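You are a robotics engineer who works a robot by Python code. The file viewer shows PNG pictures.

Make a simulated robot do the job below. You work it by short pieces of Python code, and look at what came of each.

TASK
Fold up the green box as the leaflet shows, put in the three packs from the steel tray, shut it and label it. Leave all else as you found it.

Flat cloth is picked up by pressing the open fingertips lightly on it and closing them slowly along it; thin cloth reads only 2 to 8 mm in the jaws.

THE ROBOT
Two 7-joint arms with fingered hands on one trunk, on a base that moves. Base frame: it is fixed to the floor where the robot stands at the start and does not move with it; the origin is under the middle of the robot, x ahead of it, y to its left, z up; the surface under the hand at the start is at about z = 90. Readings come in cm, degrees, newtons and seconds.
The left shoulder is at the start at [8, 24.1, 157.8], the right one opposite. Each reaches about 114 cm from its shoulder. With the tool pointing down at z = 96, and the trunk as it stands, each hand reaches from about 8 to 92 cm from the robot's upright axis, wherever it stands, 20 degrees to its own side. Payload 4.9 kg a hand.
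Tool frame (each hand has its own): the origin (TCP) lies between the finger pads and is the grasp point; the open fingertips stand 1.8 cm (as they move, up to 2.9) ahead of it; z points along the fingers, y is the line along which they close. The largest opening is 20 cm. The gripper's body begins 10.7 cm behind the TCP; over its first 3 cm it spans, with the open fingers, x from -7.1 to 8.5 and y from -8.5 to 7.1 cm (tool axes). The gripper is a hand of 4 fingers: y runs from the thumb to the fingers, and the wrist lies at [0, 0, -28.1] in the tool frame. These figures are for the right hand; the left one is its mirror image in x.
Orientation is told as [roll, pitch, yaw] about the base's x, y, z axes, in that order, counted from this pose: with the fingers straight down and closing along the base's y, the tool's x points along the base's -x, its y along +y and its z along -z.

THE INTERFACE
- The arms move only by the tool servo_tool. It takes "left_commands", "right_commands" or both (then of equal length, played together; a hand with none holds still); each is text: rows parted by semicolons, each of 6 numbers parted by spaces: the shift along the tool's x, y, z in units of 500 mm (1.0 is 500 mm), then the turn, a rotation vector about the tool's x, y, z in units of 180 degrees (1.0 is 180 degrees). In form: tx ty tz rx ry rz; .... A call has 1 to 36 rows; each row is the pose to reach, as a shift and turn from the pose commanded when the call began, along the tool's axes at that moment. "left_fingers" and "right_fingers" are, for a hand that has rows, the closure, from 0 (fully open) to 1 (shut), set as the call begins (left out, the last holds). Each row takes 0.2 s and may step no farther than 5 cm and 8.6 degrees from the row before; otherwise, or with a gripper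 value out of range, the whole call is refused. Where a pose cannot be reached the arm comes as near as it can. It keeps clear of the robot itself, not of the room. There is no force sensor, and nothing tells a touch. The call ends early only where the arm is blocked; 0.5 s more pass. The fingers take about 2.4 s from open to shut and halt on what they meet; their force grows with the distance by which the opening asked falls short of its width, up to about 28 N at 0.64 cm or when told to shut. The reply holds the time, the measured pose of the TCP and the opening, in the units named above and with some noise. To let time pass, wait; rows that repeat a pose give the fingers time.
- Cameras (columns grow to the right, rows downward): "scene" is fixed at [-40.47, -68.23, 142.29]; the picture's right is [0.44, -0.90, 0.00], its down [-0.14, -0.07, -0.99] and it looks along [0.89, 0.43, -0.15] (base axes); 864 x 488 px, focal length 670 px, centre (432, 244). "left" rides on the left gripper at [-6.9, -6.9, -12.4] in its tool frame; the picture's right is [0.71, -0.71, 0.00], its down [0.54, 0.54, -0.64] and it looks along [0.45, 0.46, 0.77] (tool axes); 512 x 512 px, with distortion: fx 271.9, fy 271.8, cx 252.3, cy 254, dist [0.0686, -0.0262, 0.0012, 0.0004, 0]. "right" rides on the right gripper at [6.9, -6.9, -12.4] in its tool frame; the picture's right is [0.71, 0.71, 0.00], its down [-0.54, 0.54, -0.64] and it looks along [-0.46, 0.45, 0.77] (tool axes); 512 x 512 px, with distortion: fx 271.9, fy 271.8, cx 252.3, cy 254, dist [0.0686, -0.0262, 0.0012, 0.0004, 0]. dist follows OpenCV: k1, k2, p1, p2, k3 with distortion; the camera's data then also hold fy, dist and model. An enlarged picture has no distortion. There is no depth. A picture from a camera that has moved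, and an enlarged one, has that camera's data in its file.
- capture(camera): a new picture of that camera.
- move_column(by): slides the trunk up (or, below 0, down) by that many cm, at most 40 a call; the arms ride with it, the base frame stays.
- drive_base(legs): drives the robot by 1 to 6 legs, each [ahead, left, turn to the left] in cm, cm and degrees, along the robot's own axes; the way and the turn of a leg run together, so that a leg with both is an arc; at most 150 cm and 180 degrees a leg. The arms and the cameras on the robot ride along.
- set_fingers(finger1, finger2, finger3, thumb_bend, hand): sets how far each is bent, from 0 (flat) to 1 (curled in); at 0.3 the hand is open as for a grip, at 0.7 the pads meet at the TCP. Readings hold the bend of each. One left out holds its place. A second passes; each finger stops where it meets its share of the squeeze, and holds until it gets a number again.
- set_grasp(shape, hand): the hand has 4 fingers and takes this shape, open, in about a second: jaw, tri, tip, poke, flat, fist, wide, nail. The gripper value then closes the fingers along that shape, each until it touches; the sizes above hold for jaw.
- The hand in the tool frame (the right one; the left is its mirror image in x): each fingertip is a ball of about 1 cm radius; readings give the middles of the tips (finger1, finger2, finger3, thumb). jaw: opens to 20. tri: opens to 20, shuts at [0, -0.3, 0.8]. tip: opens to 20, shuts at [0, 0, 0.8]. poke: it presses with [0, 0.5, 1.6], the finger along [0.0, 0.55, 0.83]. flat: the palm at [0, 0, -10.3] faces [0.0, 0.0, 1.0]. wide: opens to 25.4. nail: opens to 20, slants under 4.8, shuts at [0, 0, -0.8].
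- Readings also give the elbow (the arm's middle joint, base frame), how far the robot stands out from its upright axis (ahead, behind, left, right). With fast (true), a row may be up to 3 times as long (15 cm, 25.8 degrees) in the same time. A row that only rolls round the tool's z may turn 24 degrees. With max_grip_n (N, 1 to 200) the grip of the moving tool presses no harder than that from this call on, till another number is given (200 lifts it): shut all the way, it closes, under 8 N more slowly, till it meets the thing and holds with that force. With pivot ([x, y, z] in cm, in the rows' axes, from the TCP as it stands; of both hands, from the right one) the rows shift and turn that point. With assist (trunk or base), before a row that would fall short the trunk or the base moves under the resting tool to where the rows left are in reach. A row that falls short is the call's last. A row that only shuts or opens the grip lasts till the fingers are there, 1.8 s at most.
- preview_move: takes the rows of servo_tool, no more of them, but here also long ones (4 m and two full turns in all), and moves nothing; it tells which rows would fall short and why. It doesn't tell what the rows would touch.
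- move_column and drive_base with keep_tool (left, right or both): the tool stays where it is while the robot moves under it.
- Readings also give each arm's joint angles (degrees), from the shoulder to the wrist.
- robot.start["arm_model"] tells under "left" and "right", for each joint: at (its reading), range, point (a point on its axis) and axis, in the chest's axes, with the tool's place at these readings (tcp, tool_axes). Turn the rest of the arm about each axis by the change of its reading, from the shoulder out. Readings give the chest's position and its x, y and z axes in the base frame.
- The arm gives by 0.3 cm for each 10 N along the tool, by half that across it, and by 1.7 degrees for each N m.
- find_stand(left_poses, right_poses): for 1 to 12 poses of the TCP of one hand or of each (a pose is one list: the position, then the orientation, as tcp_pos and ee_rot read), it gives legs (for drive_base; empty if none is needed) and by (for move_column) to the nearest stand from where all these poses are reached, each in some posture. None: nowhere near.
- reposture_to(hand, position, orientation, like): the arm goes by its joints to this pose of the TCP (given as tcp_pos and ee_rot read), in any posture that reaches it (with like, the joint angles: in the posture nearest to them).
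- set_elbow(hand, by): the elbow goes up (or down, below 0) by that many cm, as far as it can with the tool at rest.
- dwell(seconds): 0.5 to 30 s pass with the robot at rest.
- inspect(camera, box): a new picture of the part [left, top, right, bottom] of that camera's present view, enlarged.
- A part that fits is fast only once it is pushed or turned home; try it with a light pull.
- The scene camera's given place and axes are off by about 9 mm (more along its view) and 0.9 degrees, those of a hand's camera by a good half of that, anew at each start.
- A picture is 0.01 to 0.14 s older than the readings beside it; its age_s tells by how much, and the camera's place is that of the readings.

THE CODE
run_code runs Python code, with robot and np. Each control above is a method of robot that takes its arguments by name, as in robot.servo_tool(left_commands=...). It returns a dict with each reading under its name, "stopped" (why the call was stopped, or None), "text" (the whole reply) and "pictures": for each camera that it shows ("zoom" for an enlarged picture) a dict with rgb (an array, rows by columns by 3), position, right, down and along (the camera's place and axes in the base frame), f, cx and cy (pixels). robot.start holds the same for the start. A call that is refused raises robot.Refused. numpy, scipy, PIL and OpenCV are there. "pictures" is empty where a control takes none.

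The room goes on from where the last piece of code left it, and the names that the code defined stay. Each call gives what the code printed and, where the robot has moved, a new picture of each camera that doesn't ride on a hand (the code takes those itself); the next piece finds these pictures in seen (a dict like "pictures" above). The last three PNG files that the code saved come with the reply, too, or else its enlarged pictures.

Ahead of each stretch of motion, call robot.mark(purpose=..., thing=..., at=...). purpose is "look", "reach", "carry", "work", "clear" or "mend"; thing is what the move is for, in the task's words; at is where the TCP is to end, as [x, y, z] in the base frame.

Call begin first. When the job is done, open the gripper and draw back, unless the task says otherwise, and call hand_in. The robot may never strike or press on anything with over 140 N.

Request:
begin()

```text
The code runs in /workdir/runs/start0.
clock: 0.0
left_tcp_pos: [68.11, 30.87, 103.26]
left_ee_rot: [-0.1, 0.1, 0.0]
left_gripper_width: 20.01
left_shape: jaw
left_bend: [0.3, 0.3, 0.3, 0.3]
left_fingertips: [[-11.01, 0.09, 0.76], [-0.12, 11.02, 0.87], [11.0, 0.01, 0.8], [0.02, -10.99, 0.87]]
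left_joint angles: [3.8, 22.4, 3.6, 92.5, -1.5, -114.7, 82.2]
left_elbow: [28.77, 25.84, 117.83]
right_tcp_pos: [61.65, -21.61, 112.64]
right_ee_rot: [-0.1, 0.1, 0.0]
right_gripper_width: 19.99
right_shape: jaw
right_bend: [0.3, 0.3, 0.3, 0.3]
right_fingertips: [[10.94, 0.04, 0.77], [0.04, 10.93, 0.86], [-10.95, -0.03, 0.81], [0.0, -11.05, 0.84]]
right_joint angles: [52.0, 46.8, -78.6, 110.9, 50.4, -112.1, -43.7]
right_elbow: [31.58, -47.61, 127.59]
trunk travel left (down, up): [-59.6, 24.4]
robot x, y, heading: [-0.05, -0.31, 0.4]
stands out: [80.3, 30.0, 43.0, 56.9]
chest position: [0.73, -0.07, 157.82]
chest axes: [[1.0, 0.0, -0.0043], [0.0, 1.0, 0.0005], [0.0043, -0.0005, 1.0]]
at 0 s; pictures: scene
```

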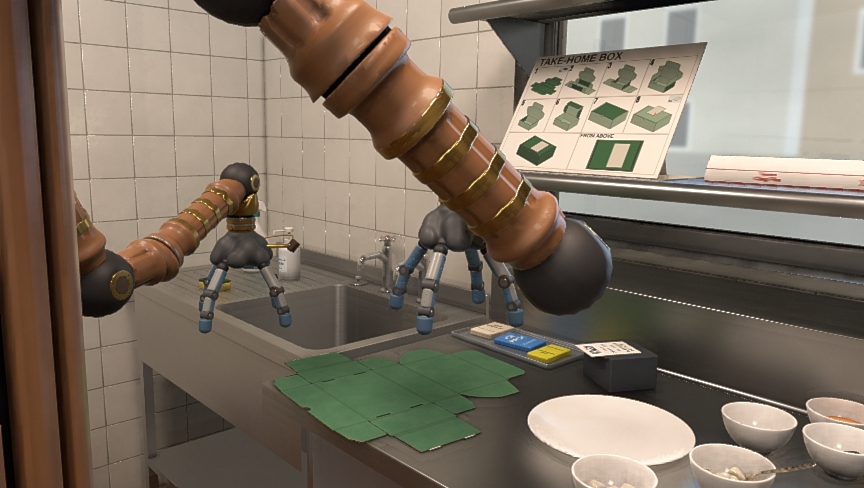

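```python
from PIL import Image
import numpy as np
def save(p,name):
    Image.fromarray(p['rgb']).save(name)
r=robot.inspect(camera='scene',box=[490,35,715,190])
print(r['pictures'].keys(), r['pictures']['zoom']['rgb'].shape)
save(r['pictures']['zoom'],'leaf.png')
r=robot.inspect(camera='scene',box=[260,300,680,470])
save(r['pictures']['zoom'],'blank.png')
a=robot.capture(camera='left')['pictures']['left']
b=robot.capture(camera='right')['pictures']['right']
Image.fromarray(np.hstack([a['rgb'],b['rgb']])).save('hands.png')
print({k:v for k,v in a.items() if k!='rgb'})
print({k:v for k,v in b.items() if k!='rgb'})
print(robot.start.keys())
print(robot.start['arm_model'])
```

```text
dict_keys(['zoom']) (488, 864, 3)
{'position': array([ 75.18,  24.01, 115.69]), 'right': array([-7.071e-01, -7.071e-01,  3.000e-04]), 'down': array([-0.541 ,  0.5412,  0.6437]), 'along': array([-0.4553,  0.455 , -0.7653]), 'f': 271.9, 'cx': 252.3, 'cy': 254.0, 'fy': 271.8, 'dist': array([ 0.0686, -0.0262,  0.0012,  0.0004,  0.    ]), 'model': 'radial', 'age_s': 0.036}
{'position': array([ 54.63, -28.68, 125.08]), 'right': array([-0.7068,  0.7075,  0.0021]), 'down': array([0.5436, 0.5412, 0.6415]), 'along': array([ 0.4526,  0.4546, -0.7671]), 'f': 271.9, 'cx': 252.3, 'cy': 254.0, 'fy': 271.8, 'dist': array([ 0.0686, -0.0262,  0.0012,  0.0004,  0.    ]), 'model': 'radial', 'age_s': 0.054}
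dict_keys(['stopped', 'text', 'clock', 'left_tcp_pos', 'left_ee_rot', 'left_gripper_width', 'left_shape', 'left_bend', 'left_fingertips', 'left_joint angles', 'left_elbow', 'right_tcp_pos', 'right_ee_rot', 'right_gripper_width', 'right_shape', 'right_bend', 'right_fingertips', 'right_joint angles', 'right_elbow', 'trunk travel left (down, up)', 'robot x, y, heading', 'stands out', 'chest position', 'chest axes', 'pictures', 'arm_model'])
{'left': {'at': [3.84, 22.43, 3.55, 92.49, -1.46, -114.7, 82.24], 'range': [[-107.0, 107.0], [-66.0, 124.0], [-147.0, 147.0], [2.0, 147.0], [-164.0, 164.0], [-115.0, 115.0], [-172.0, 172.0]], 'point': [[7.27, 24.17, 11.07], [7.32, 24.17, 0.04], [12.48, 24.5, -12.34], [28.3, 25.8, -39.64], [41.91, 27.55, -37.78], [67.09, 30.99, -25.87], [67.15, 30.98, -32.87]], 'axis': [[-0.0043, 0.0005, 1.0], [0.0669, -0.9978, 0.0008], [-0.3847, -0.0251, 0.9227], [0.1239, -0.992, 0.0246], [-0.8972, -0.1226, -0.4244], [0.1346, -0.9909, 0.0015], [-0.0073, 0.0005, 1.0]], 'slides': [False, False, False, False, False, False, False], 'tcp': [67.3, 30.97, -53.94], 'tool_axes': [[-1.0, 0.0004, -0.0073], [0.0004, 1.0, -0.0005], [0.0073, -0.0005, -1.0]]}, 'right': {'at': [52.04, 46.84, -78.64, 110.92, 50.44, -112.11, -43.72], 'range': [[-107.0, 107.0], [-66.0, 124.0], [-147.0, 147.0], [2.0, 147.0], [-164.0, 164.0], [-115.0, 115.0], [-172.0, 172.0]], 'point': [[7.27, -24.02, 11.09], [7.32, -24.02, 0.06], [13.38, -31.74, -9.09], [31.06, -47.7, -29.82], [42.49, -40.34, -27.21], [60.38, -21.54, -16.52], [60.44, -21.54, -23.52]], 'axis': [[0.0043, -0.0005, -1.0], [-0.7884, -0.6152, -0.0031], [0.4517, -0.5754, -0.6818], [0.2542, -0.6495, 0.7166], [0.6375, 0.6697, 0.3809], [0.7226, -0.6912, 0.006], [0.0077, -0.0006, -1.0]], 'slides': [False, False, False, False, False, False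, False], 'tcp': [60.6, -21.56, -44.59], 'tool_axes': [[-1.0, 0.0001, -0.0077], [0.0001, 1.0, -0.0006], [0.0077, -0.0006, -1.0]]}}
at 0 s; pictures: leaf.png, blank.png, hands.png
```

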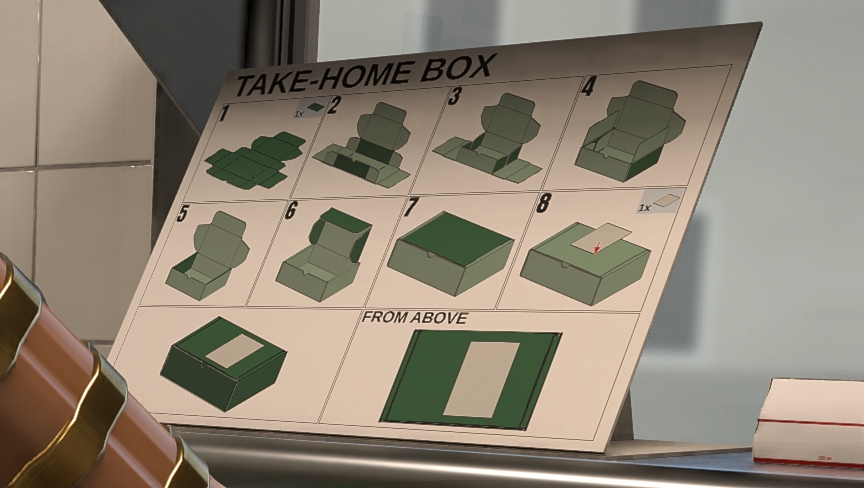

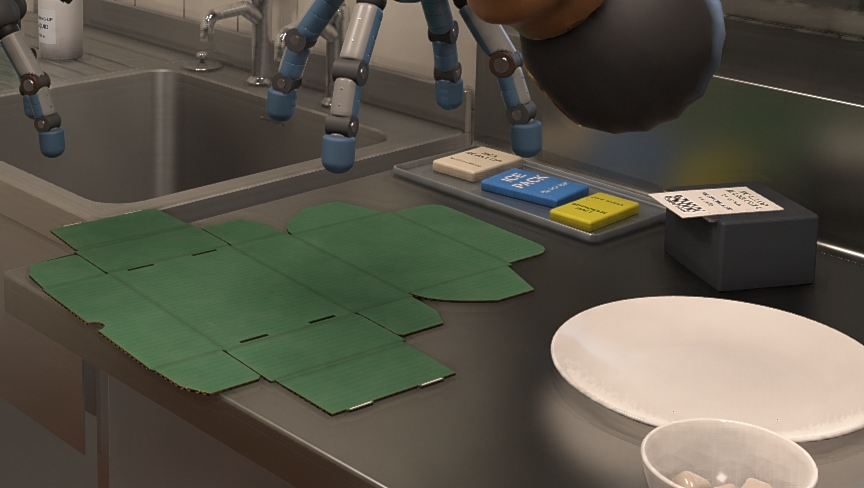

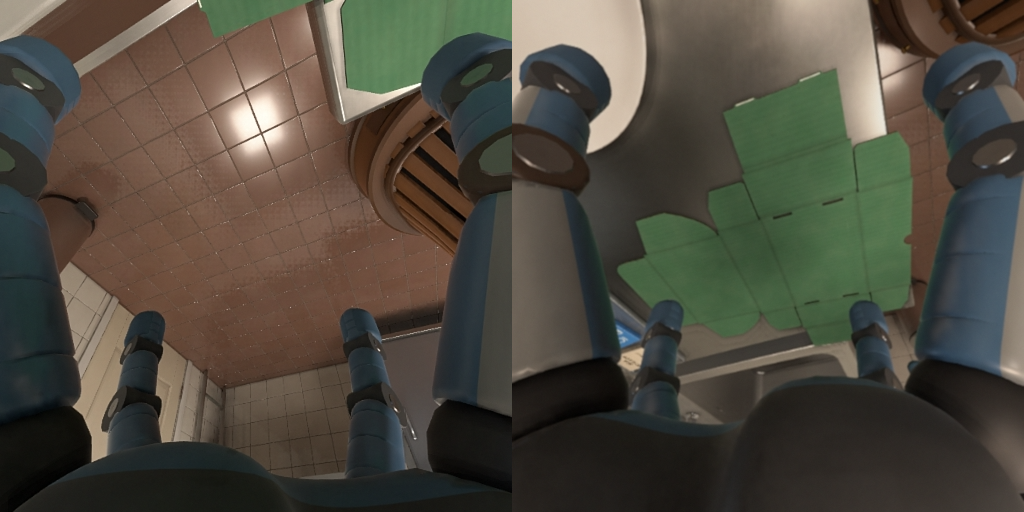

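```python
def zoom(cam,box,name=None):
    p=robot.inspect(camera=cam,box=box)['pictures']['zoom']
    if name: save(p,name)
    return p
zoom('scene',[525,55,625,111],'a.png')
zoom('scene',[600,50,700,106],'b.png')
zoom('scene',[505,88,610,147],'c.png')
```

```text
at 0 s; pictures: a.png, b.png, c.png
```

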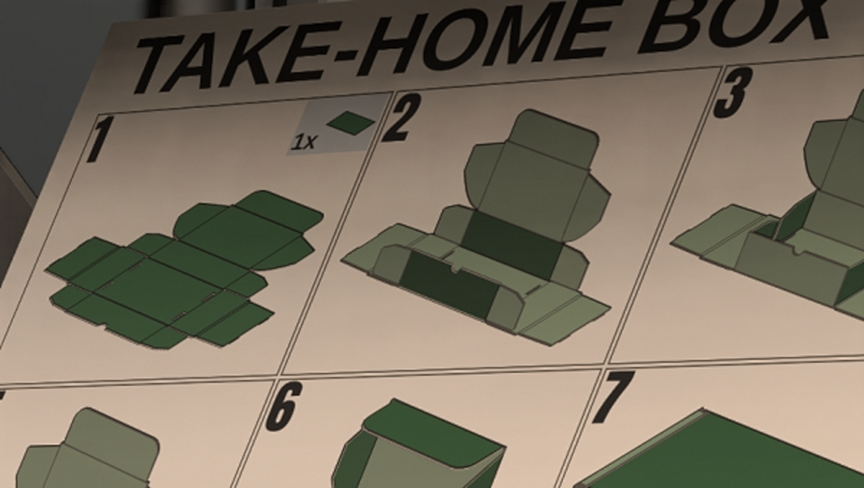

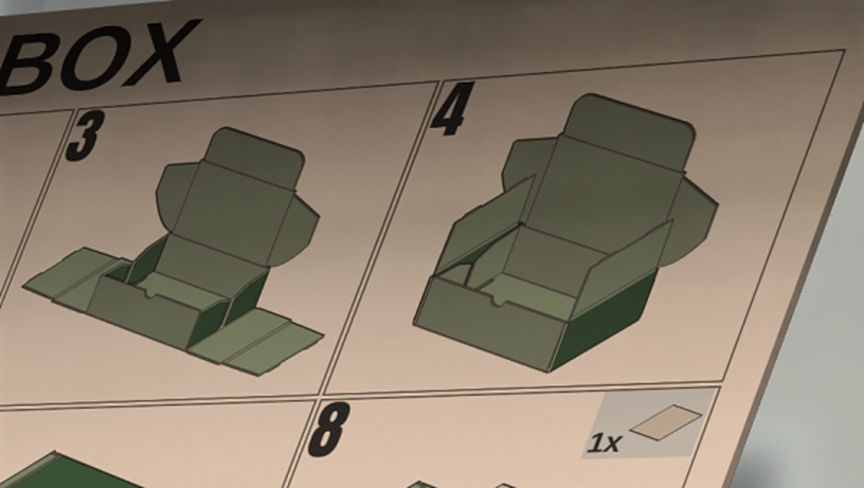

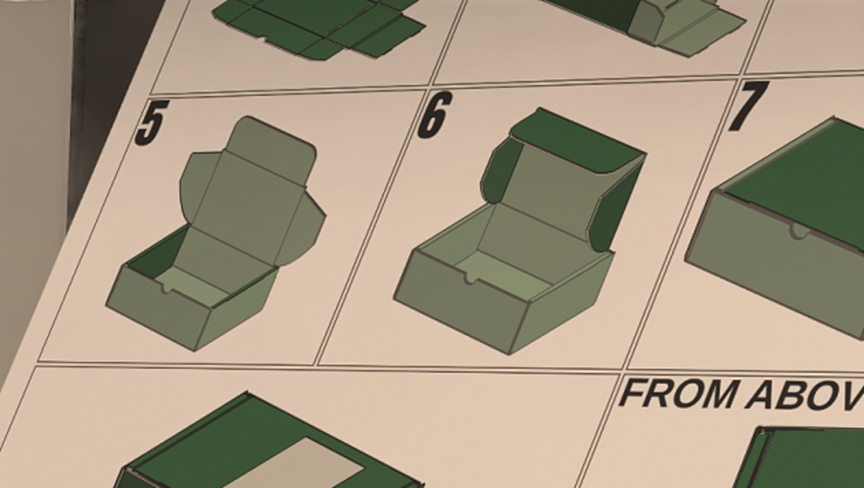

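```python
zoom('scene',[580,88,690,150],'a.png')
zoom('scene',[505,125,665,185],'b.png')
zoom('scene',[440,300,670,400],'c.png')
```

```text
at 0 s; pictures: a.png, b.png, c.png
```

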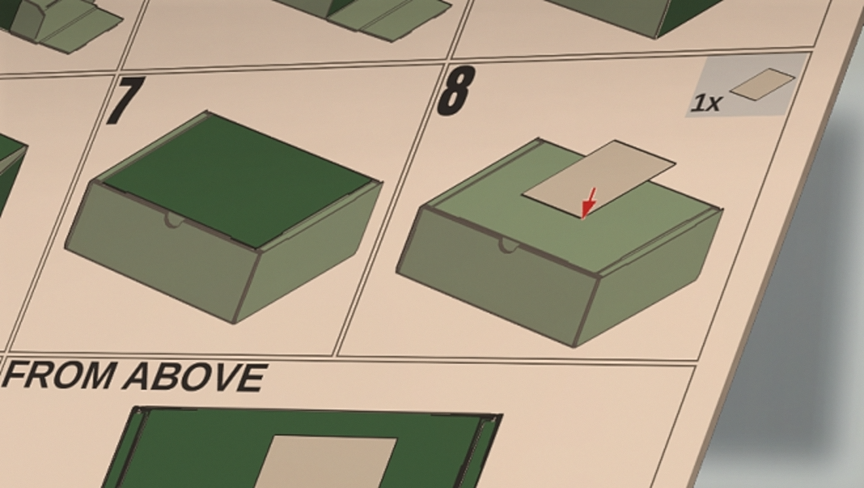

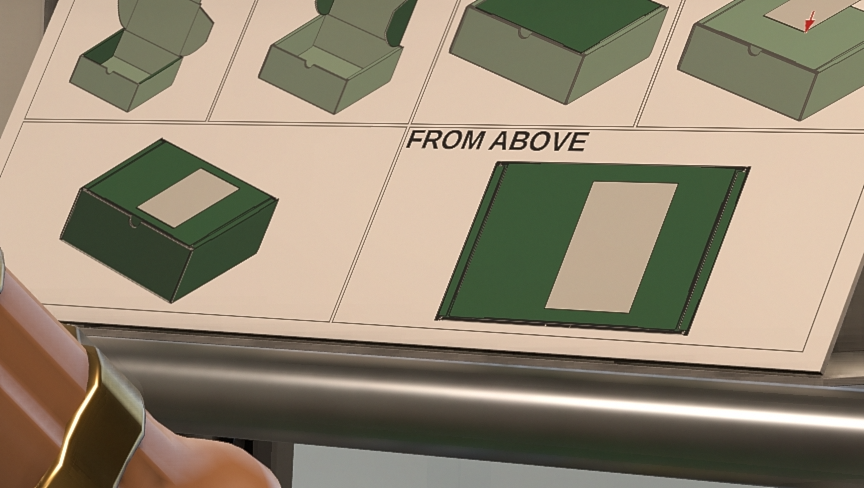

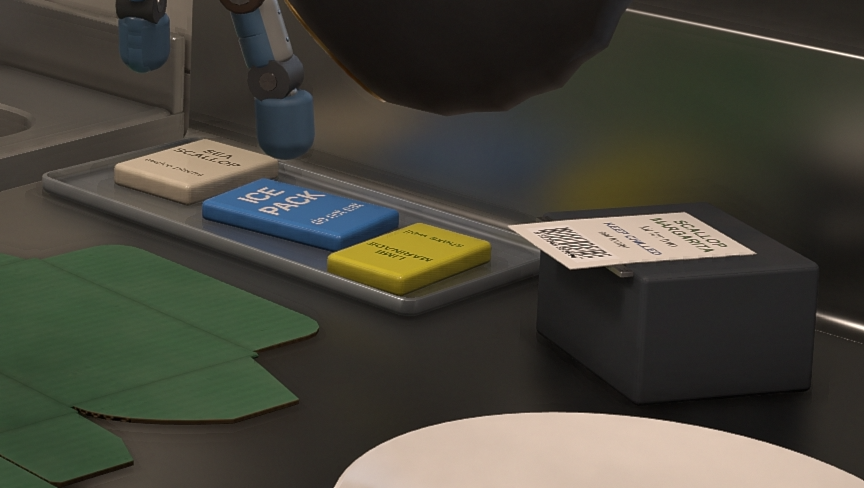

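```python
import cv2, pickle
from scipy.spatial.transform import Rotation as Rot
np.set_printoptions(precision=2,suppress=True,linewidth=160)
def ray(p,u,v):
    if p.get('dist') is not None and np.any(p.get('dist')):
        K=np.array([[p['f'],0,p['cx']],[0,p.get('fy',p['f']),p['cy']],[0,0,1]])
        x,y=cv2.undistortPoints(np.array([[[u,v]]],float),K,np.array(p['dist']))[0,0]
    else:
        x=(u-p['cx'])/p['f']; y=(v-p['cy'])/p.get('fy',p['f'])
    d=p['along']+x*p['right']+y*p['down']
    return d/np.linalg.norm(d)
def onz(p,u,v,z):
    d=ray(p,u,v); t=(z-p['position'][2])/d[2]
    return p['position']+t*d
def proj(p,P):
    P=np.atleast_2d(np.array(P,float))-p['position']
    c=np.stack([P@p['right'],P@p['down'],P@p['along']],1)
    x=c[:,0]/c[:,2]; y=c[:,1]/c[:,2]
    if p.get('dist') is not None and np.any(p.get('dist')):
        k1,k2,p1,p2,k3=p['dist']; r2=x*x+y*y; s=1+k1*r2+k2*r2*r2
        x,y=x*s+2*p1*x*y+p2*(r2+2*x*x), y*s+p1*(r2+2*y*y)+2*p2*x*y
    return np.stack([p['cx']+p['f']*x,p['cy']+p.get('fy',p['f'])*y],1)
def tri(obs):
    A=np.zeros((3,3));b=np.zeros(3);ds=[]
    for p,u,v in obs:
        d=ray(p,u,v);M=np.eye(3)-np.outer(d,d);A+=M;b+=M@p['position'];ds.append((M,p['position']))
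    X=np.linalg.solve(A,b)
    return X,[round(float(np.linalg.norm(M@(X-o))),2) for M,o in ds]
R0=robot.capture(camera='right')['pictures']['right']
L0=robot.capture(camera='left')['pictures']['left']
S0=robot.capture(camera='scene')['pictures']['scene']
Rz1=zoom('right',[90,50,420,380],'a.png'); print(Rz1['rgb'].shape,{k:v for k,v in Rz1.items() if k!='rgb'})
Lz1=zoom('left',[180,0,512,200],'b.png'); print(Lz1['rgb'].shape)
Sz1=zoom('scene',[265,335,535,465],'c.png');print({k:v for k,v in Sz1.items() if k!='rgb'})
```

```text
(512, 512, 3) {'position': array([ 54.63, -28.68, 125.08]), 'right': array([-0.71,  0.71,  0.  ]), 'down': array([0.54, 0.54, 0.64]), 'along': array([ 0.45,  0.45, -0.77]), 'f': 431.0, 'cx': 252.0, 'cy': 315.0, 'age_s': 0.054}
(512, 512, 3)
{'position': array([-40.47, -68.23, 142.29]), 'right': array([ 0.44, -0.9 ,  0.  ]), 'down': array([-0.14, -0.07, -0.99]), 'along': array([ 0.89,  0.43, -0.15]), 'f': 2145.2, 'cx': 534.4, 'cy': -255.2, 'age_s': 0.054}
at 0 s; pictures: a.png, b.png, c.png
```

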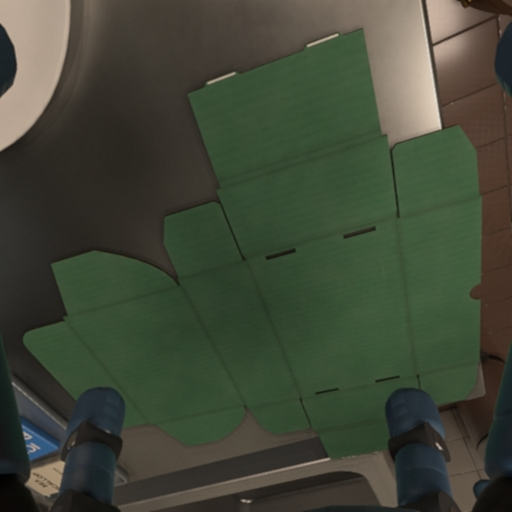

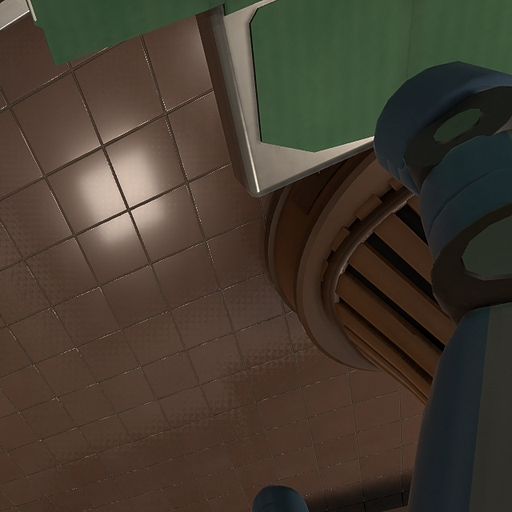

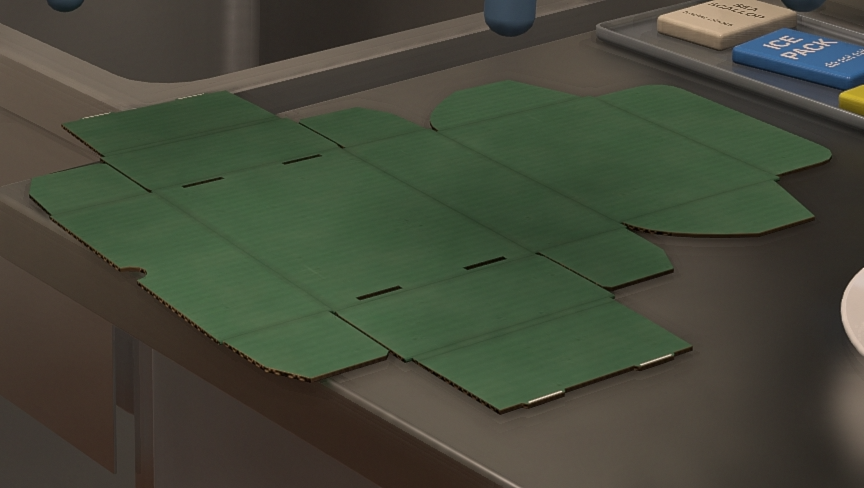

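```python
prs={'RF inner tip':((363,29),(499,410)),'RB inner tip':((189,94),(692,348)),'slotRF':((360,233),(379,292)),'slotRB':((281,255),(485,263)),'slotLF':((387,379),(203,182)),'slotLB':((327,391),(302,159)),'dustR':((52,265),(814,216)),'earRB':((165,217),(673,269)),'earRF':((458,125),(310,378))}
for k,(a,b) in prs.items():
    print(k,tri([(Rz1,*a),(Sz1,*b)]),onz(Rz1,*a,90.3),onz(Sz1,*b,90.3))
def topview(ps,z,xr,yr,s=12,name=None,grid=5):
    # image: x up, y left
    xs=np.arange(xr[1],xr[0],-1/s); ys=np.arange(yr[1],yr[0],-1/s)
    Y,X=np.meshgrid(ys,xs); P=np.stack([X.ravel(),Y.ravel(),np.full(X.size,z)],1)
    out=np.zeros(X.shape+(3,),np.uint8)
    for p in ps:
        uv=proj(p,P).astype(np.float32).reshape(X.shape+(2,))
        front=((P-p['position'])@p['along']).reshape(X.shape)>1
        im=cv2.remap(p['rgb'],uv[...,0],uv[...,1],cv2.INTER_CUBIC)
        h,w=p['rgb'].shape[:2]
        m=front&(uv[...,0]>=0)&(uv[...,0]<w-1)&(uv[...,1]>=0)&(uv[...,1]<h-1)
        out[m]=im[m]
    if grid:
        for x in np.arange(np.ceil(xr[0]/grid)*grid,xr[1],grid):
            r=int(round((xr[1]-x)*s)); cv2.putText(out,'%g'%x,(0,r+4),0,0.4,(255,255,0),1)
            for y in np.arange(np.ceil(yr[0]/grid)*grid,yr[1],grid):
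                c=int(round((yr[1]-y)*s)); cv2.drawMarker(out,(c,r),(255,255,0),cv2.MARKER_CROSS,5,1)
        for y in np.arange(np.ceil(yr[0]/grid)*grid,yr[1],grid):
            c=int(round((yr[1]-y)*s)); cv2.putText(out,'%g'%y,(c-10,12),0,0.4,(255,255,0),1)
    if name: Image.fromarray(out).save(name)
    return out
tiles=[zoom('right',[x,y,x+110,y+110]) for x in (90,195,300) for y in (55,155,255)]
Rtiles0=tiles
topview([R0]+tiles,90.3,(35,105),(-45,30),14,'a.png')
st=[zoom('scene',[x,y,x+150,y+85]) for x in (260,400,540) for y in (310,385)]
Stiles0=st
topview([S0]+st,90.3,(35,115),(-50,35),12,'b.png');
```

```text
RF inner tip (array([ 52.12, -20.95,  91.59]), [0.07, 0.07]) [ 52.   -20.58  90.3 ] [ 54.46 -19.83  90.3 ]
RB inner tip (array([ 63.26, -26.8 ,  91.55]), [0.4, 0.4]) [ 63.42 -26.34  90.3 ] [ 66.   -26.15  90.3 ]
slotRF (array([60.95, -8.96, 92.26]), [0.17, 0.17]) [61.36 -7.98 90.3 ] [65.03 -6.4  90.3 ]
slotRB (array([ 67.2 , -12.41,  92.41]), [0.02, 0.02]) [ 68.01 -11.34  90.3 ] [ 71.76 -10.07  90.3 ]
slotLF (array([69.84,  8.96, 92.58]), [0.68, 0.68]) [70.79 10.52 90.3 ] [75.88 13.78 90.3 ]
slotLB (array([75.62,  5.12, 93.01]), [0.55, 0.55]) [77.27  7.14 90.3 ] [82.75 10.14 90.3 ]
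dustR (array([ 83.23, -26.78,  92.01]), [0.69, 0.69]) [ 84.25 -26.06  90.3 ] [ 88.21 -25.83  90.3 ]
earRB (array([ 71.79, -22.2 ,  92.11]), [0.36, 0.36]) [ 72.59 -21.49  90.3 ] [ 75.99 -20.89  90.3 ]
earRF (array([ 50.59, -10.82,  91.75]), [0.23, 0.23]) [ 50.49 -10.3   90.3 ] [53.33 -8.84 90.3 ]
at 0 s; pictures: a.png, b.png
```

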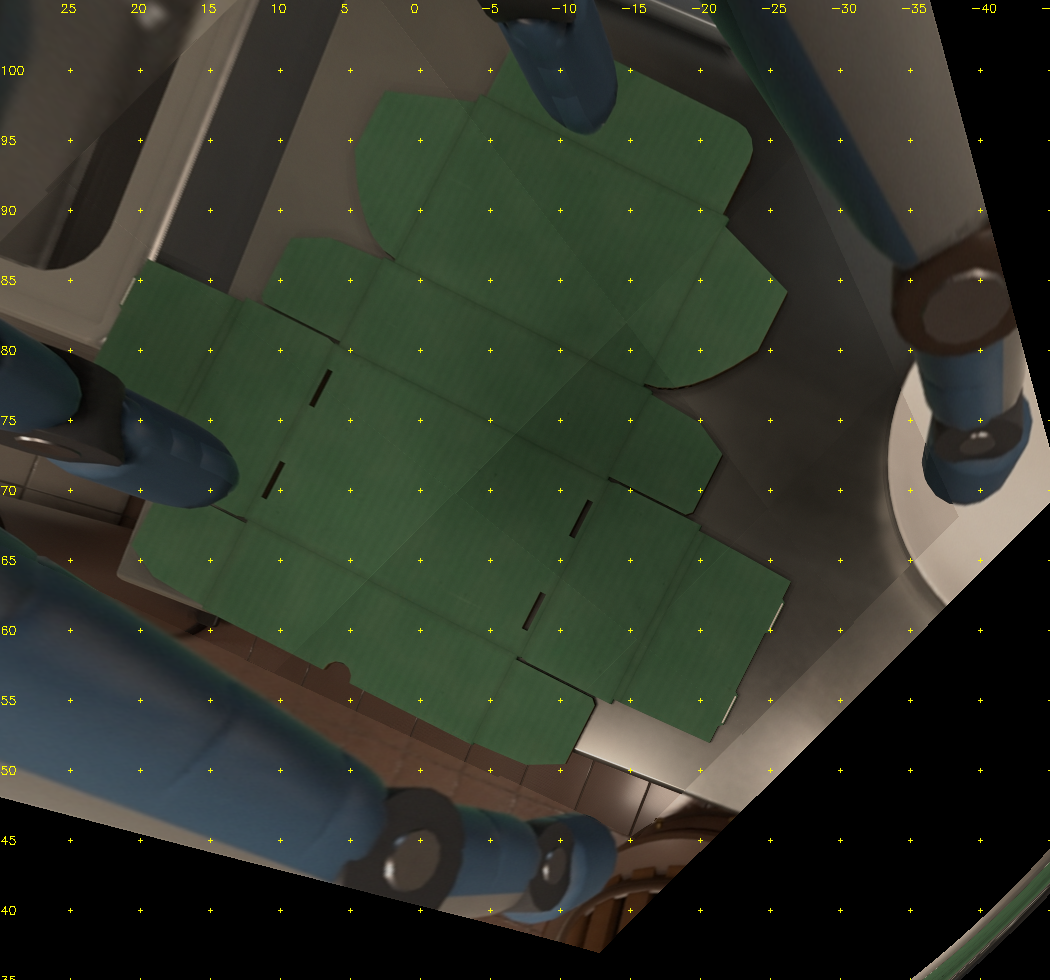

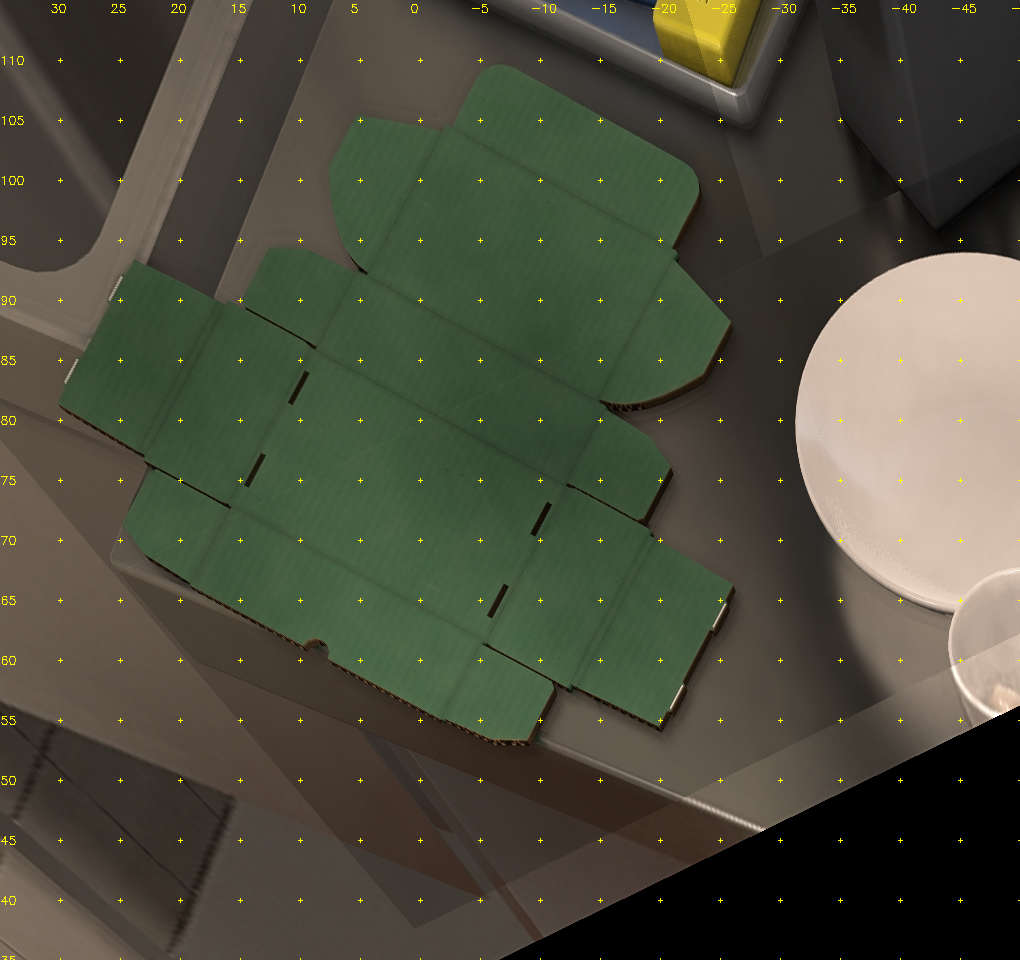

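```python
st=robot.start
R_REF=np.array([[-1,0,0],[0,1,0],[0,0,-1]],float).T
def eul2R(e):
    return Rot.from_euler('xyz',e,degrees=True).as_matrix()@R_REF
def R2eul(R):
    return Rot.from_matrix(R@R_REF.T).as_euler('xyz',degrees=True)
def pose(r,h):
    return np.array(r[h+'_tcp_pos'],float),eul2R(r[h+'_ee_rot'])
def tips(r,h):
    p,R=pose(r,h); return p+np.array(r[h+'_fingertips'])@R.T
def overlay(p,pts,rad=1.0,col=(255,0,0),im=None):
    if im is None: im=p['rgb'].copy()
    pts=np.atleast_2d(pts)
    uv=proj(p,pts)
    for i,(q,P) in enumerate(zip(uv,pts)):
        d=(P-p['position'])@p['along']
        if d<=0 or not np.all(np.abs(q)<1e4): continue
        cv2.circle(im,(int(round(q[0]*16)),int(round(q[1]*16))),int(max(rad*p['f']/d,2)*16),col,1,cv2.LINE_AA,4)
    return im
T=np.vstack([tips(st,'left'),tips(st,'right')])
print(T); print(proj(S0,T))
za=zoom('scene',[170,265,314,346]); zb=zoom('scene',[380,265,530,350])
Image.fromarray(overlay(za,T)).save('a.png');Image.fromarray(overlay(zb,T)).save('b.png')
print([{k:v for k,v in z.items() if k in('f','cx','cy')} for z in (za,zb)])
print(proj(za,T[:4]),proj(zb,T[4:]))
Image.fromarray(np.hstack([overlay(L0,T[:4]),overlay(R0,T[4:])])).save('c.png')
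```

```text
[[ 79.12  30.96 102.48]
 [ 68.23  41.89 102.37]
 [ 57.11  30.88 102.48]
 [ 68.09  19.88 102.41]
 [ 50.71 -21.57 111.89]
 [ 61.61 -10.68 111.76]
 [ 72.6  -21.64 111.81]
 [ 61.65 -32.66 111.82]]
[[273.55 314.33]
 [203.29 320.51]
 [203.36 339.43]
 [281.53 332.71]
 [419.65 335.26]
 [393.22 312.62]
 [473.27 305.48]
 [509.55 327.04]]
[{'f': 4022.3, 'cx': 1572.0, 'cy': -125.0}, {'f': 3848.8, 'cx': 300.0, 'cy': -120.6}]
[[621.34 296.96]
 [199.75 334.06]
 [200.21 447.57]
 [669.18 407.22]] [[229.09 403.34]
 [ 77.35 273.37]
 [536.92 232.35]
 [745.22 356.13]]
at 0 s; pictures: a.png, b.png, c.png
```

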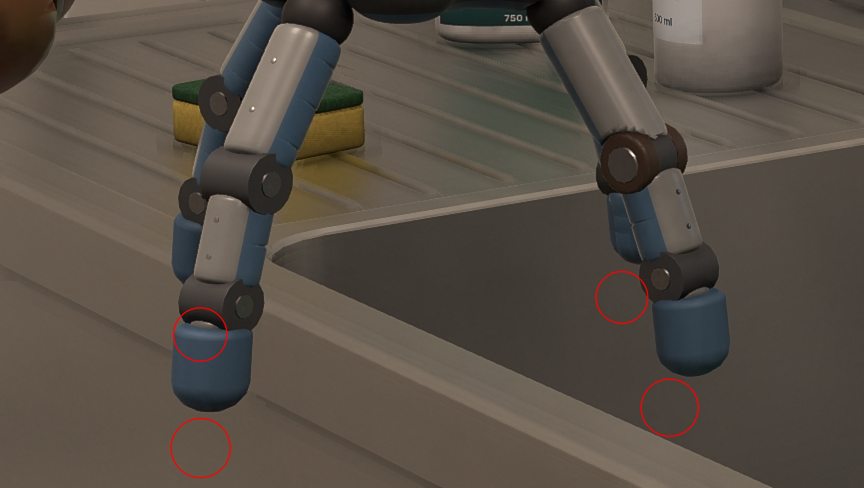

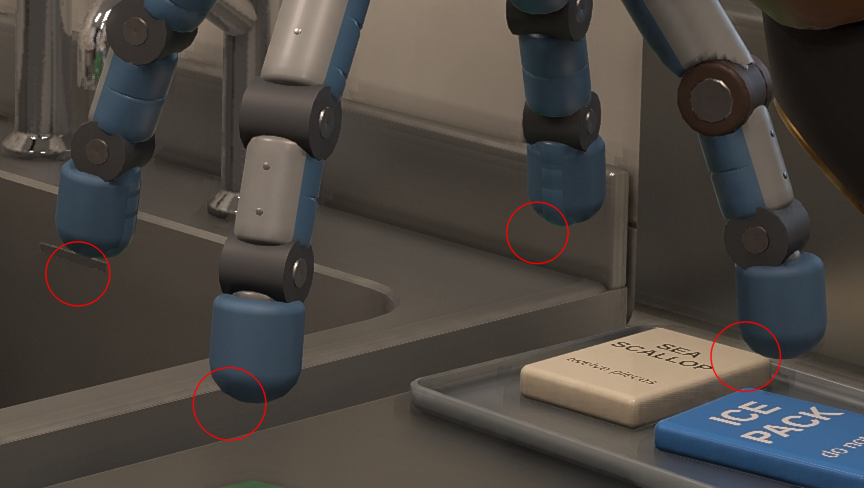

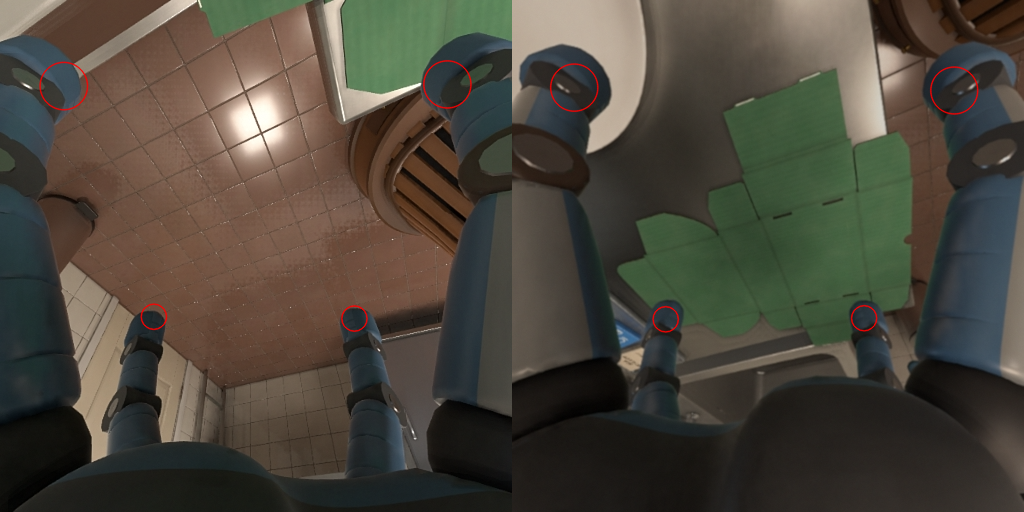

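```python
from scipy.optimize import least_squares
fe={'sRF':((534,611),(498,601)),'sRB':((581,518),(541,519)),'sLF':((273,480),(255,470)),'sLB':((321,388),(299,388)),
'iRF':((711,741),(661,726)),'iRB':((790,582),(733,587)),'iLB':((148,260),(134,261)),'dR':((786,292),(730,323)),'dL':((386,91),(361,116)),
'cRF':((517,658),(484,643)),'cRB':((609,478),(567,484)),'cLB':((338,342),(315,347)),'cLF':((246,520),(230,506)),'eRB':((722,454),(672,469))}
obsR={k:proj(R0,[105-a[1]/14,30-a[0]/14,90.3])[0] for k,(a,b) in fe.items()}
obsS={k:proj(S0,[115-b[1]/12,35-b[0]/12,90.3])[0] for k,(a,b) in fe.items()}
def corr(p,c):
    # c: shift(3, camera axes, cm), rotvec (3, camera axes, deg)
    M=np.stack([p['right'],p['down'],p['along']],1)
    M2=M@Rot.from_rotvec(np.radians(c[3:])).as_matrix()
    q=dict(p); q['position']=p['position']+M@c[:3]; q['right'],q['down'],q['along']=M2.T
    return q
tipobs=[(za,2,(211,381)),(za,3,(692,347)),(za,0,(641,237)),(za,1,(207,258)),(zb,4,(257,367)),(zb,5,(95,226)),(zb,6,(566,194)),(zb,7,(782,324))]
keys=list(fe)
def res(x):
    cs,cr,z=x[:6],x[6:12],x[12]; P=x[13:].reshape(-1,2)
    S=corr(S0,cs);R=corr(R0,cr); r=[]
    P3=np.c_[P,np.full(len(P),z)]
    r+=list(((proj(S,P3)-np.array([obsS[k] for k in keys]))/0.3).ravel())
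    r+=list(((proj(R,P3)-np.array([obsR[k] for k in keys]))/0.5).ravel())
    for p,i,uv in tipobs: r+=list((proj(corr(p,cs),T[i])[0]-uv)/4)
    r+=list(cs/[.6,.6,.9,.6,.6,.6])+list(cr/[.35,.35,.5,.35,.35,.35])
    D=dict(zip(keys,P))
    a=D['sLF']-D['sRF'];b=D['sLB']-D['sRB'];c=D['sRB']-D['sRF'];d=D['sLB']-D['sLF']
    r+=list((a-b)/0.05)+[(a+b)@(c+d)/np.linalg.norm(a+b)/2/0.05]
    a=D['cLF']-D['cRF'];b=D['cLB']-D['cRB'];c=D['cRB']-D['cRF'];d=D['cLB']-D['cLF']
    r+=list((a-b)/0.15)+[(a+b)@(c+d)/np.linalg.norm(a+b)/2/0.1]
    return np.array(r)
x0=np.r_[np.zeros(12),90.3,np.array([onz(R0,*obsR[k],90.3)[:2] for k in keys]).ravel()]
s=least_squares(res,x0); print(s.cost,s.x[:6],s.x[6:12],s.x[12]); print(np.sqrt(np.diag(np.linalg.inv(s.jac.T@s.jac)))[:15])
print(dict(zip(keys,s.x[13:].reshape(-1,2))))
print(s.fun)
CAL={'scene':s.x[:6].copy(),'right':s.x[6:12].copy(),'left':np.zeros(6)}
zoom('scene',[370,395,500,468],'a.png');zoom('scene',[255,335,385,408],'b.png');zoom('left',[190,0,350,160],'c.png');
```

```text
14.896885135088949 [-0.51 -0.01  1.64 -0.7  -0.26 -1.02] [-0.1   0.15 -0.38 -0.32 -0.05 -0.15] 90.3920541633666
[0.32 0.21 0.37 0.1  0.15 0.1  0.2  0.27 0.32 0.2  0.21 0.2  0.24 0.44 0.26]
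{'sRF': array([61.59, -7.96]), 'sRB': array([ 68.31, -11.32]), 'sLF': array([71.05, 10.96]), 'sLB': array([77.76,  7.6 ]), 'iRF': array([ 52.22, -20.81]), 'iRB': array([ 63.69, -26.47]), 'iLB': array([87.04, 20.29]), 'dR': array([ 84.74, -26.15]), 'dL': array([99.44,  2.87]), 'cRF': array([58.21, -6.83]), 'cRB': array([ 71.21, -13.34]), 'cLB': array([81.09,  6.38]), 'cLF': array([68.13, 12.9 ]), 'eRB': array([ 72.94, -21.56])}
[ 0.11  0.38  0.31  0.28  0.02  0.15  0.15 -0.19 -0.13  0.14  0.11 -0.26  0.37 -0.21 -0.2   0.28 -0.57  0.07 -0.53  0.11  0.21  0.24  0.24 -0.32  0.02 -0.04
 -0.12 -0.59  0.07  0.33  0.4   0.26 -0.03 -0.18  0.23  0.31 -0.15 -0.    0.15 -0.08  0.62  0.13 -0.26  0.12 -0.86 -0.28 -0.74 -0.22  0.33  0.14  0.29  0.17
  0.1  -0.21 -0.05 -0.36  0.2  -0.42 -1.78  0.02 -0.75 -0.6   1.51  1.6  -0.41 -1.06  1.74  0.38  0.31  0.06 -0.83  0.03 -0.85 -0.01  1.82 -1.17 -0.43 -1.69
 -0.3   0.44 -0.76 -0.91 -0.13 -0.43  0.06  0.05 -0.08  0.25  0.04 -0.06]
at 0 s; pictures: a.png, b.png, c.png
```

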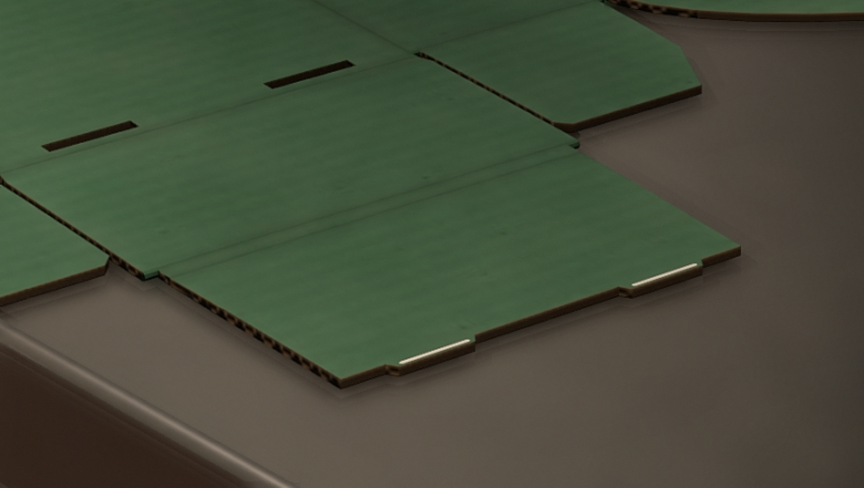

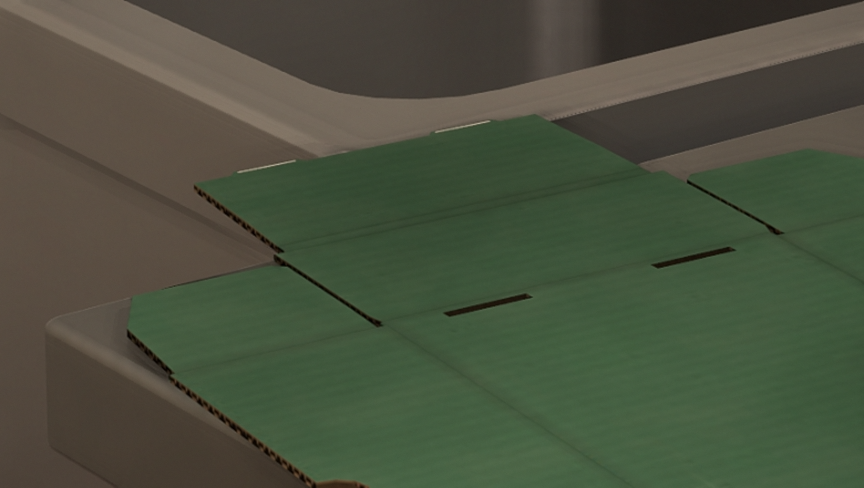

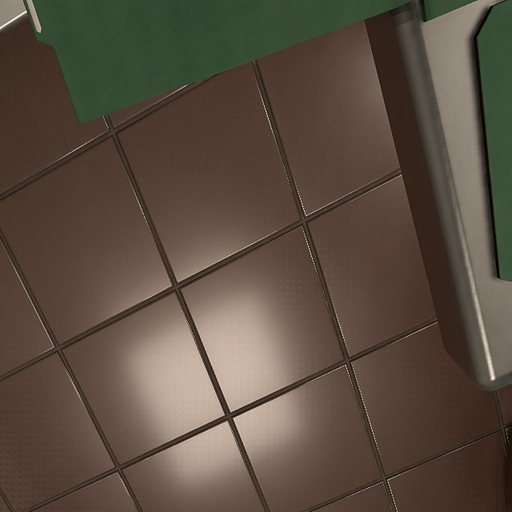

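```python
D=dict(zip(keys,s.x[13:].reshape(-1,2)))
O=np.r_[(D['sRF']+D['sRB']+D['sLF']+D['sLB'])/4,90.05]
d=(D['sLF']-D['sRF']+D['sLB']-D['sRB']); yaw0=np.degrees(np.arctan2(d[1],d[0]))-90
print(O,yaw0)
class Fr:
    def __init__(s,O,yaw): s.O=np.array(O,float); s.yaw=yaw; s.R=Rot.from_euler('z',yaw,degrees=True).as_matrix()
    def w(s,p): return s.O+np.array(p,float)@s.R.T
    def b(s,p): return (np.array(p,float)-s.O)@s.R
    def v(s,p): return np.array(p,float)@s.R.T
B0=Fr(O,yaw0); B=B0
def C(p,cam): return corr(p,CAL[cam])
def topB(ps,F,z,xr,yr,s=12,name=None,grid=5):
    qs=[]
    for p in ps:
        q=dict(p); q['position']=F.b(p['position'])
        for k in('right','down','along'): q[k]=p[k]@F.R
        qs.append(q)
    return topview(qs,z,xr,yr,s,name,grid)
topB([C(p,'right') for p in [R0]+Rtiles0],B,0.33,(-20,40),(-30,30),18,'a.png')
st2=[zoom('scene',[x,y,x+150,y+85]) for x in (260,400,540) for y in (310,385)]
topB([C(p,'scene') for p in [S0]+st2],B,0.33,(-25,65),(-55,40),11,'b.png')
topB([C(p,'left') for p in [L0,Lz1]],B,0.33,(-20,5),(5,35),30,'c.png');
```

```text
[69.68 -0.18 90.05] -26.542837633521458
at 0 s; pictures: a.png, b.png, c.png
```

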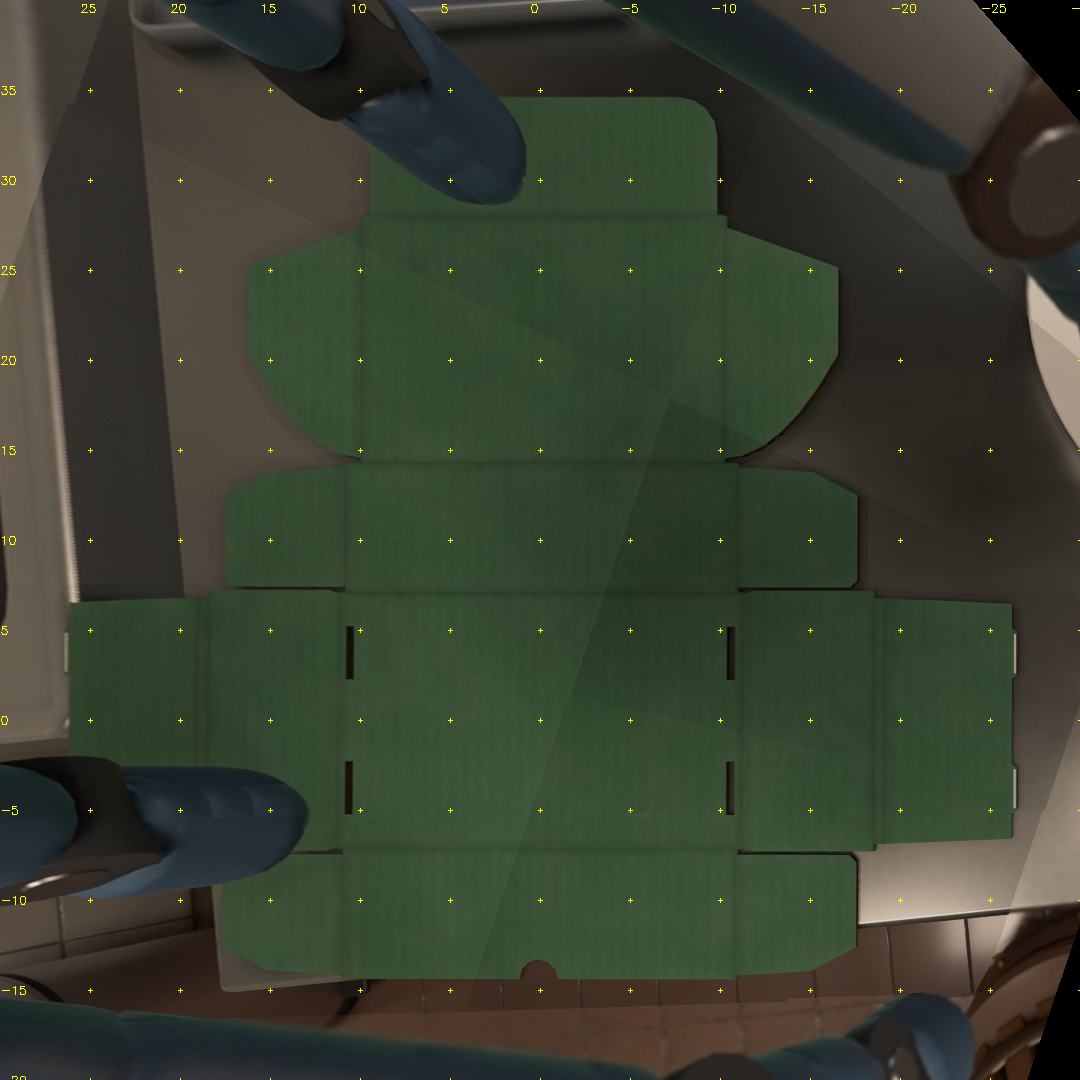

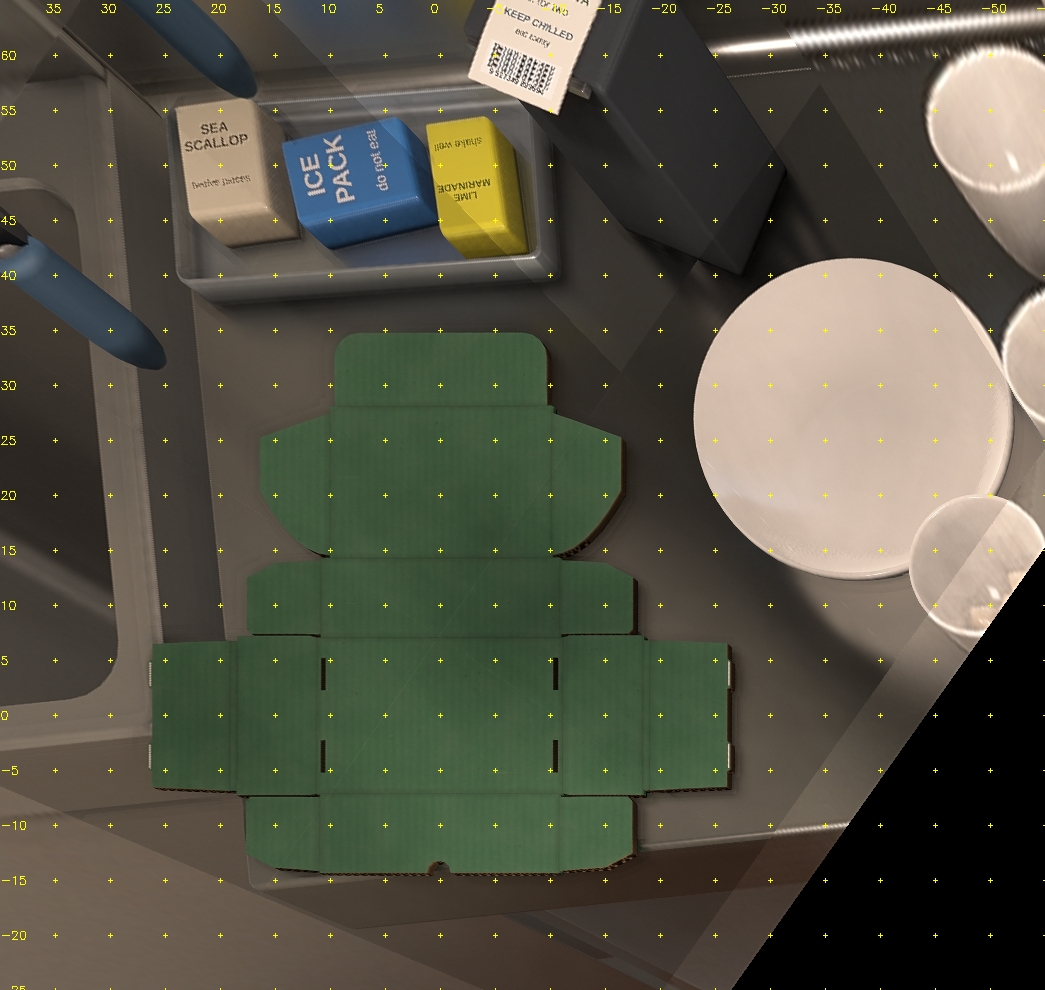

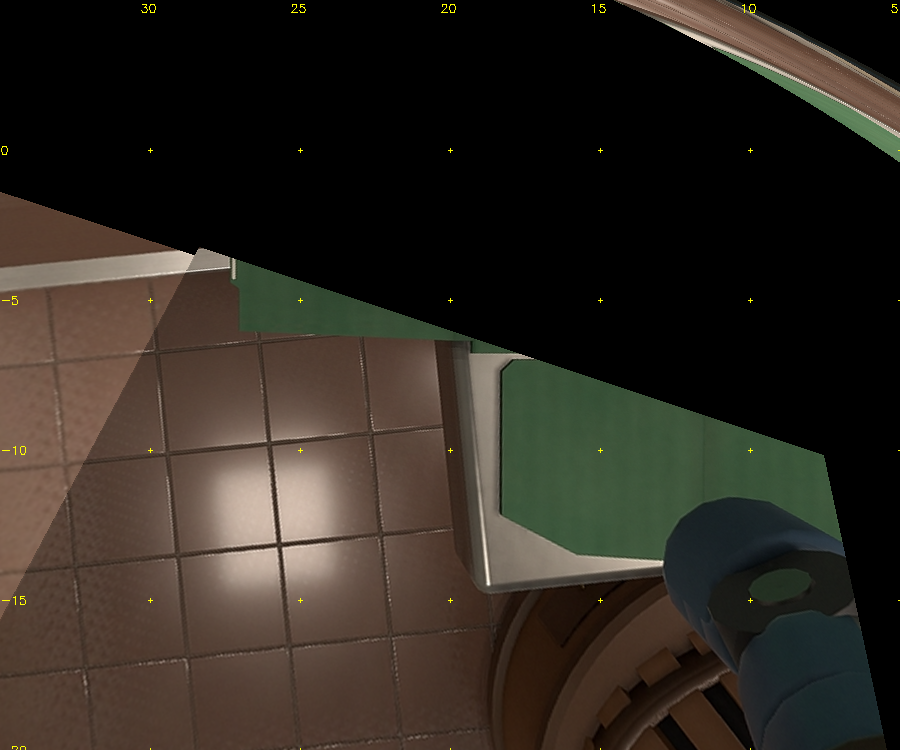

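```python
zoom('scene',[100,150,420,340],'a.png');zoom('scene',[430,0,864,245],'b.png')
zoom('right',[60,280,260,420],'c.png')
Sc=C(S0,'scene')
for nm,uv,z in [('tray FL',(451,333),91),('tray FR',(549,368),91),('disp FL bottom',(583,376),90),('disp FR bottom',(610,393),90),('disp BR bottom',(656,389),90),('bowl',(615,470),96)]:
    print(nm,B.b(onz(Sc,*uv,z)))
print(B.b([0,0,90]),B.b(Sc['position']))
```

```text
tray FL [37.44 21.11  0.95]
tray FR [ 39.12 -11.49   0.95]
disp FL bottom [ 43.64 -17.35  -0.05]
disp FR bottom [ 40.62 -27.01  -0.05]
disp BR bottom [ 50.39 -31.12  -0.05]
bowl [  5.81 -54.9    5.95]
[-62.41 -30.98  -0.05] [ -67.55 -108.5    52.  ]
at 0 s; pictures: a.png, b.png, c.png
```

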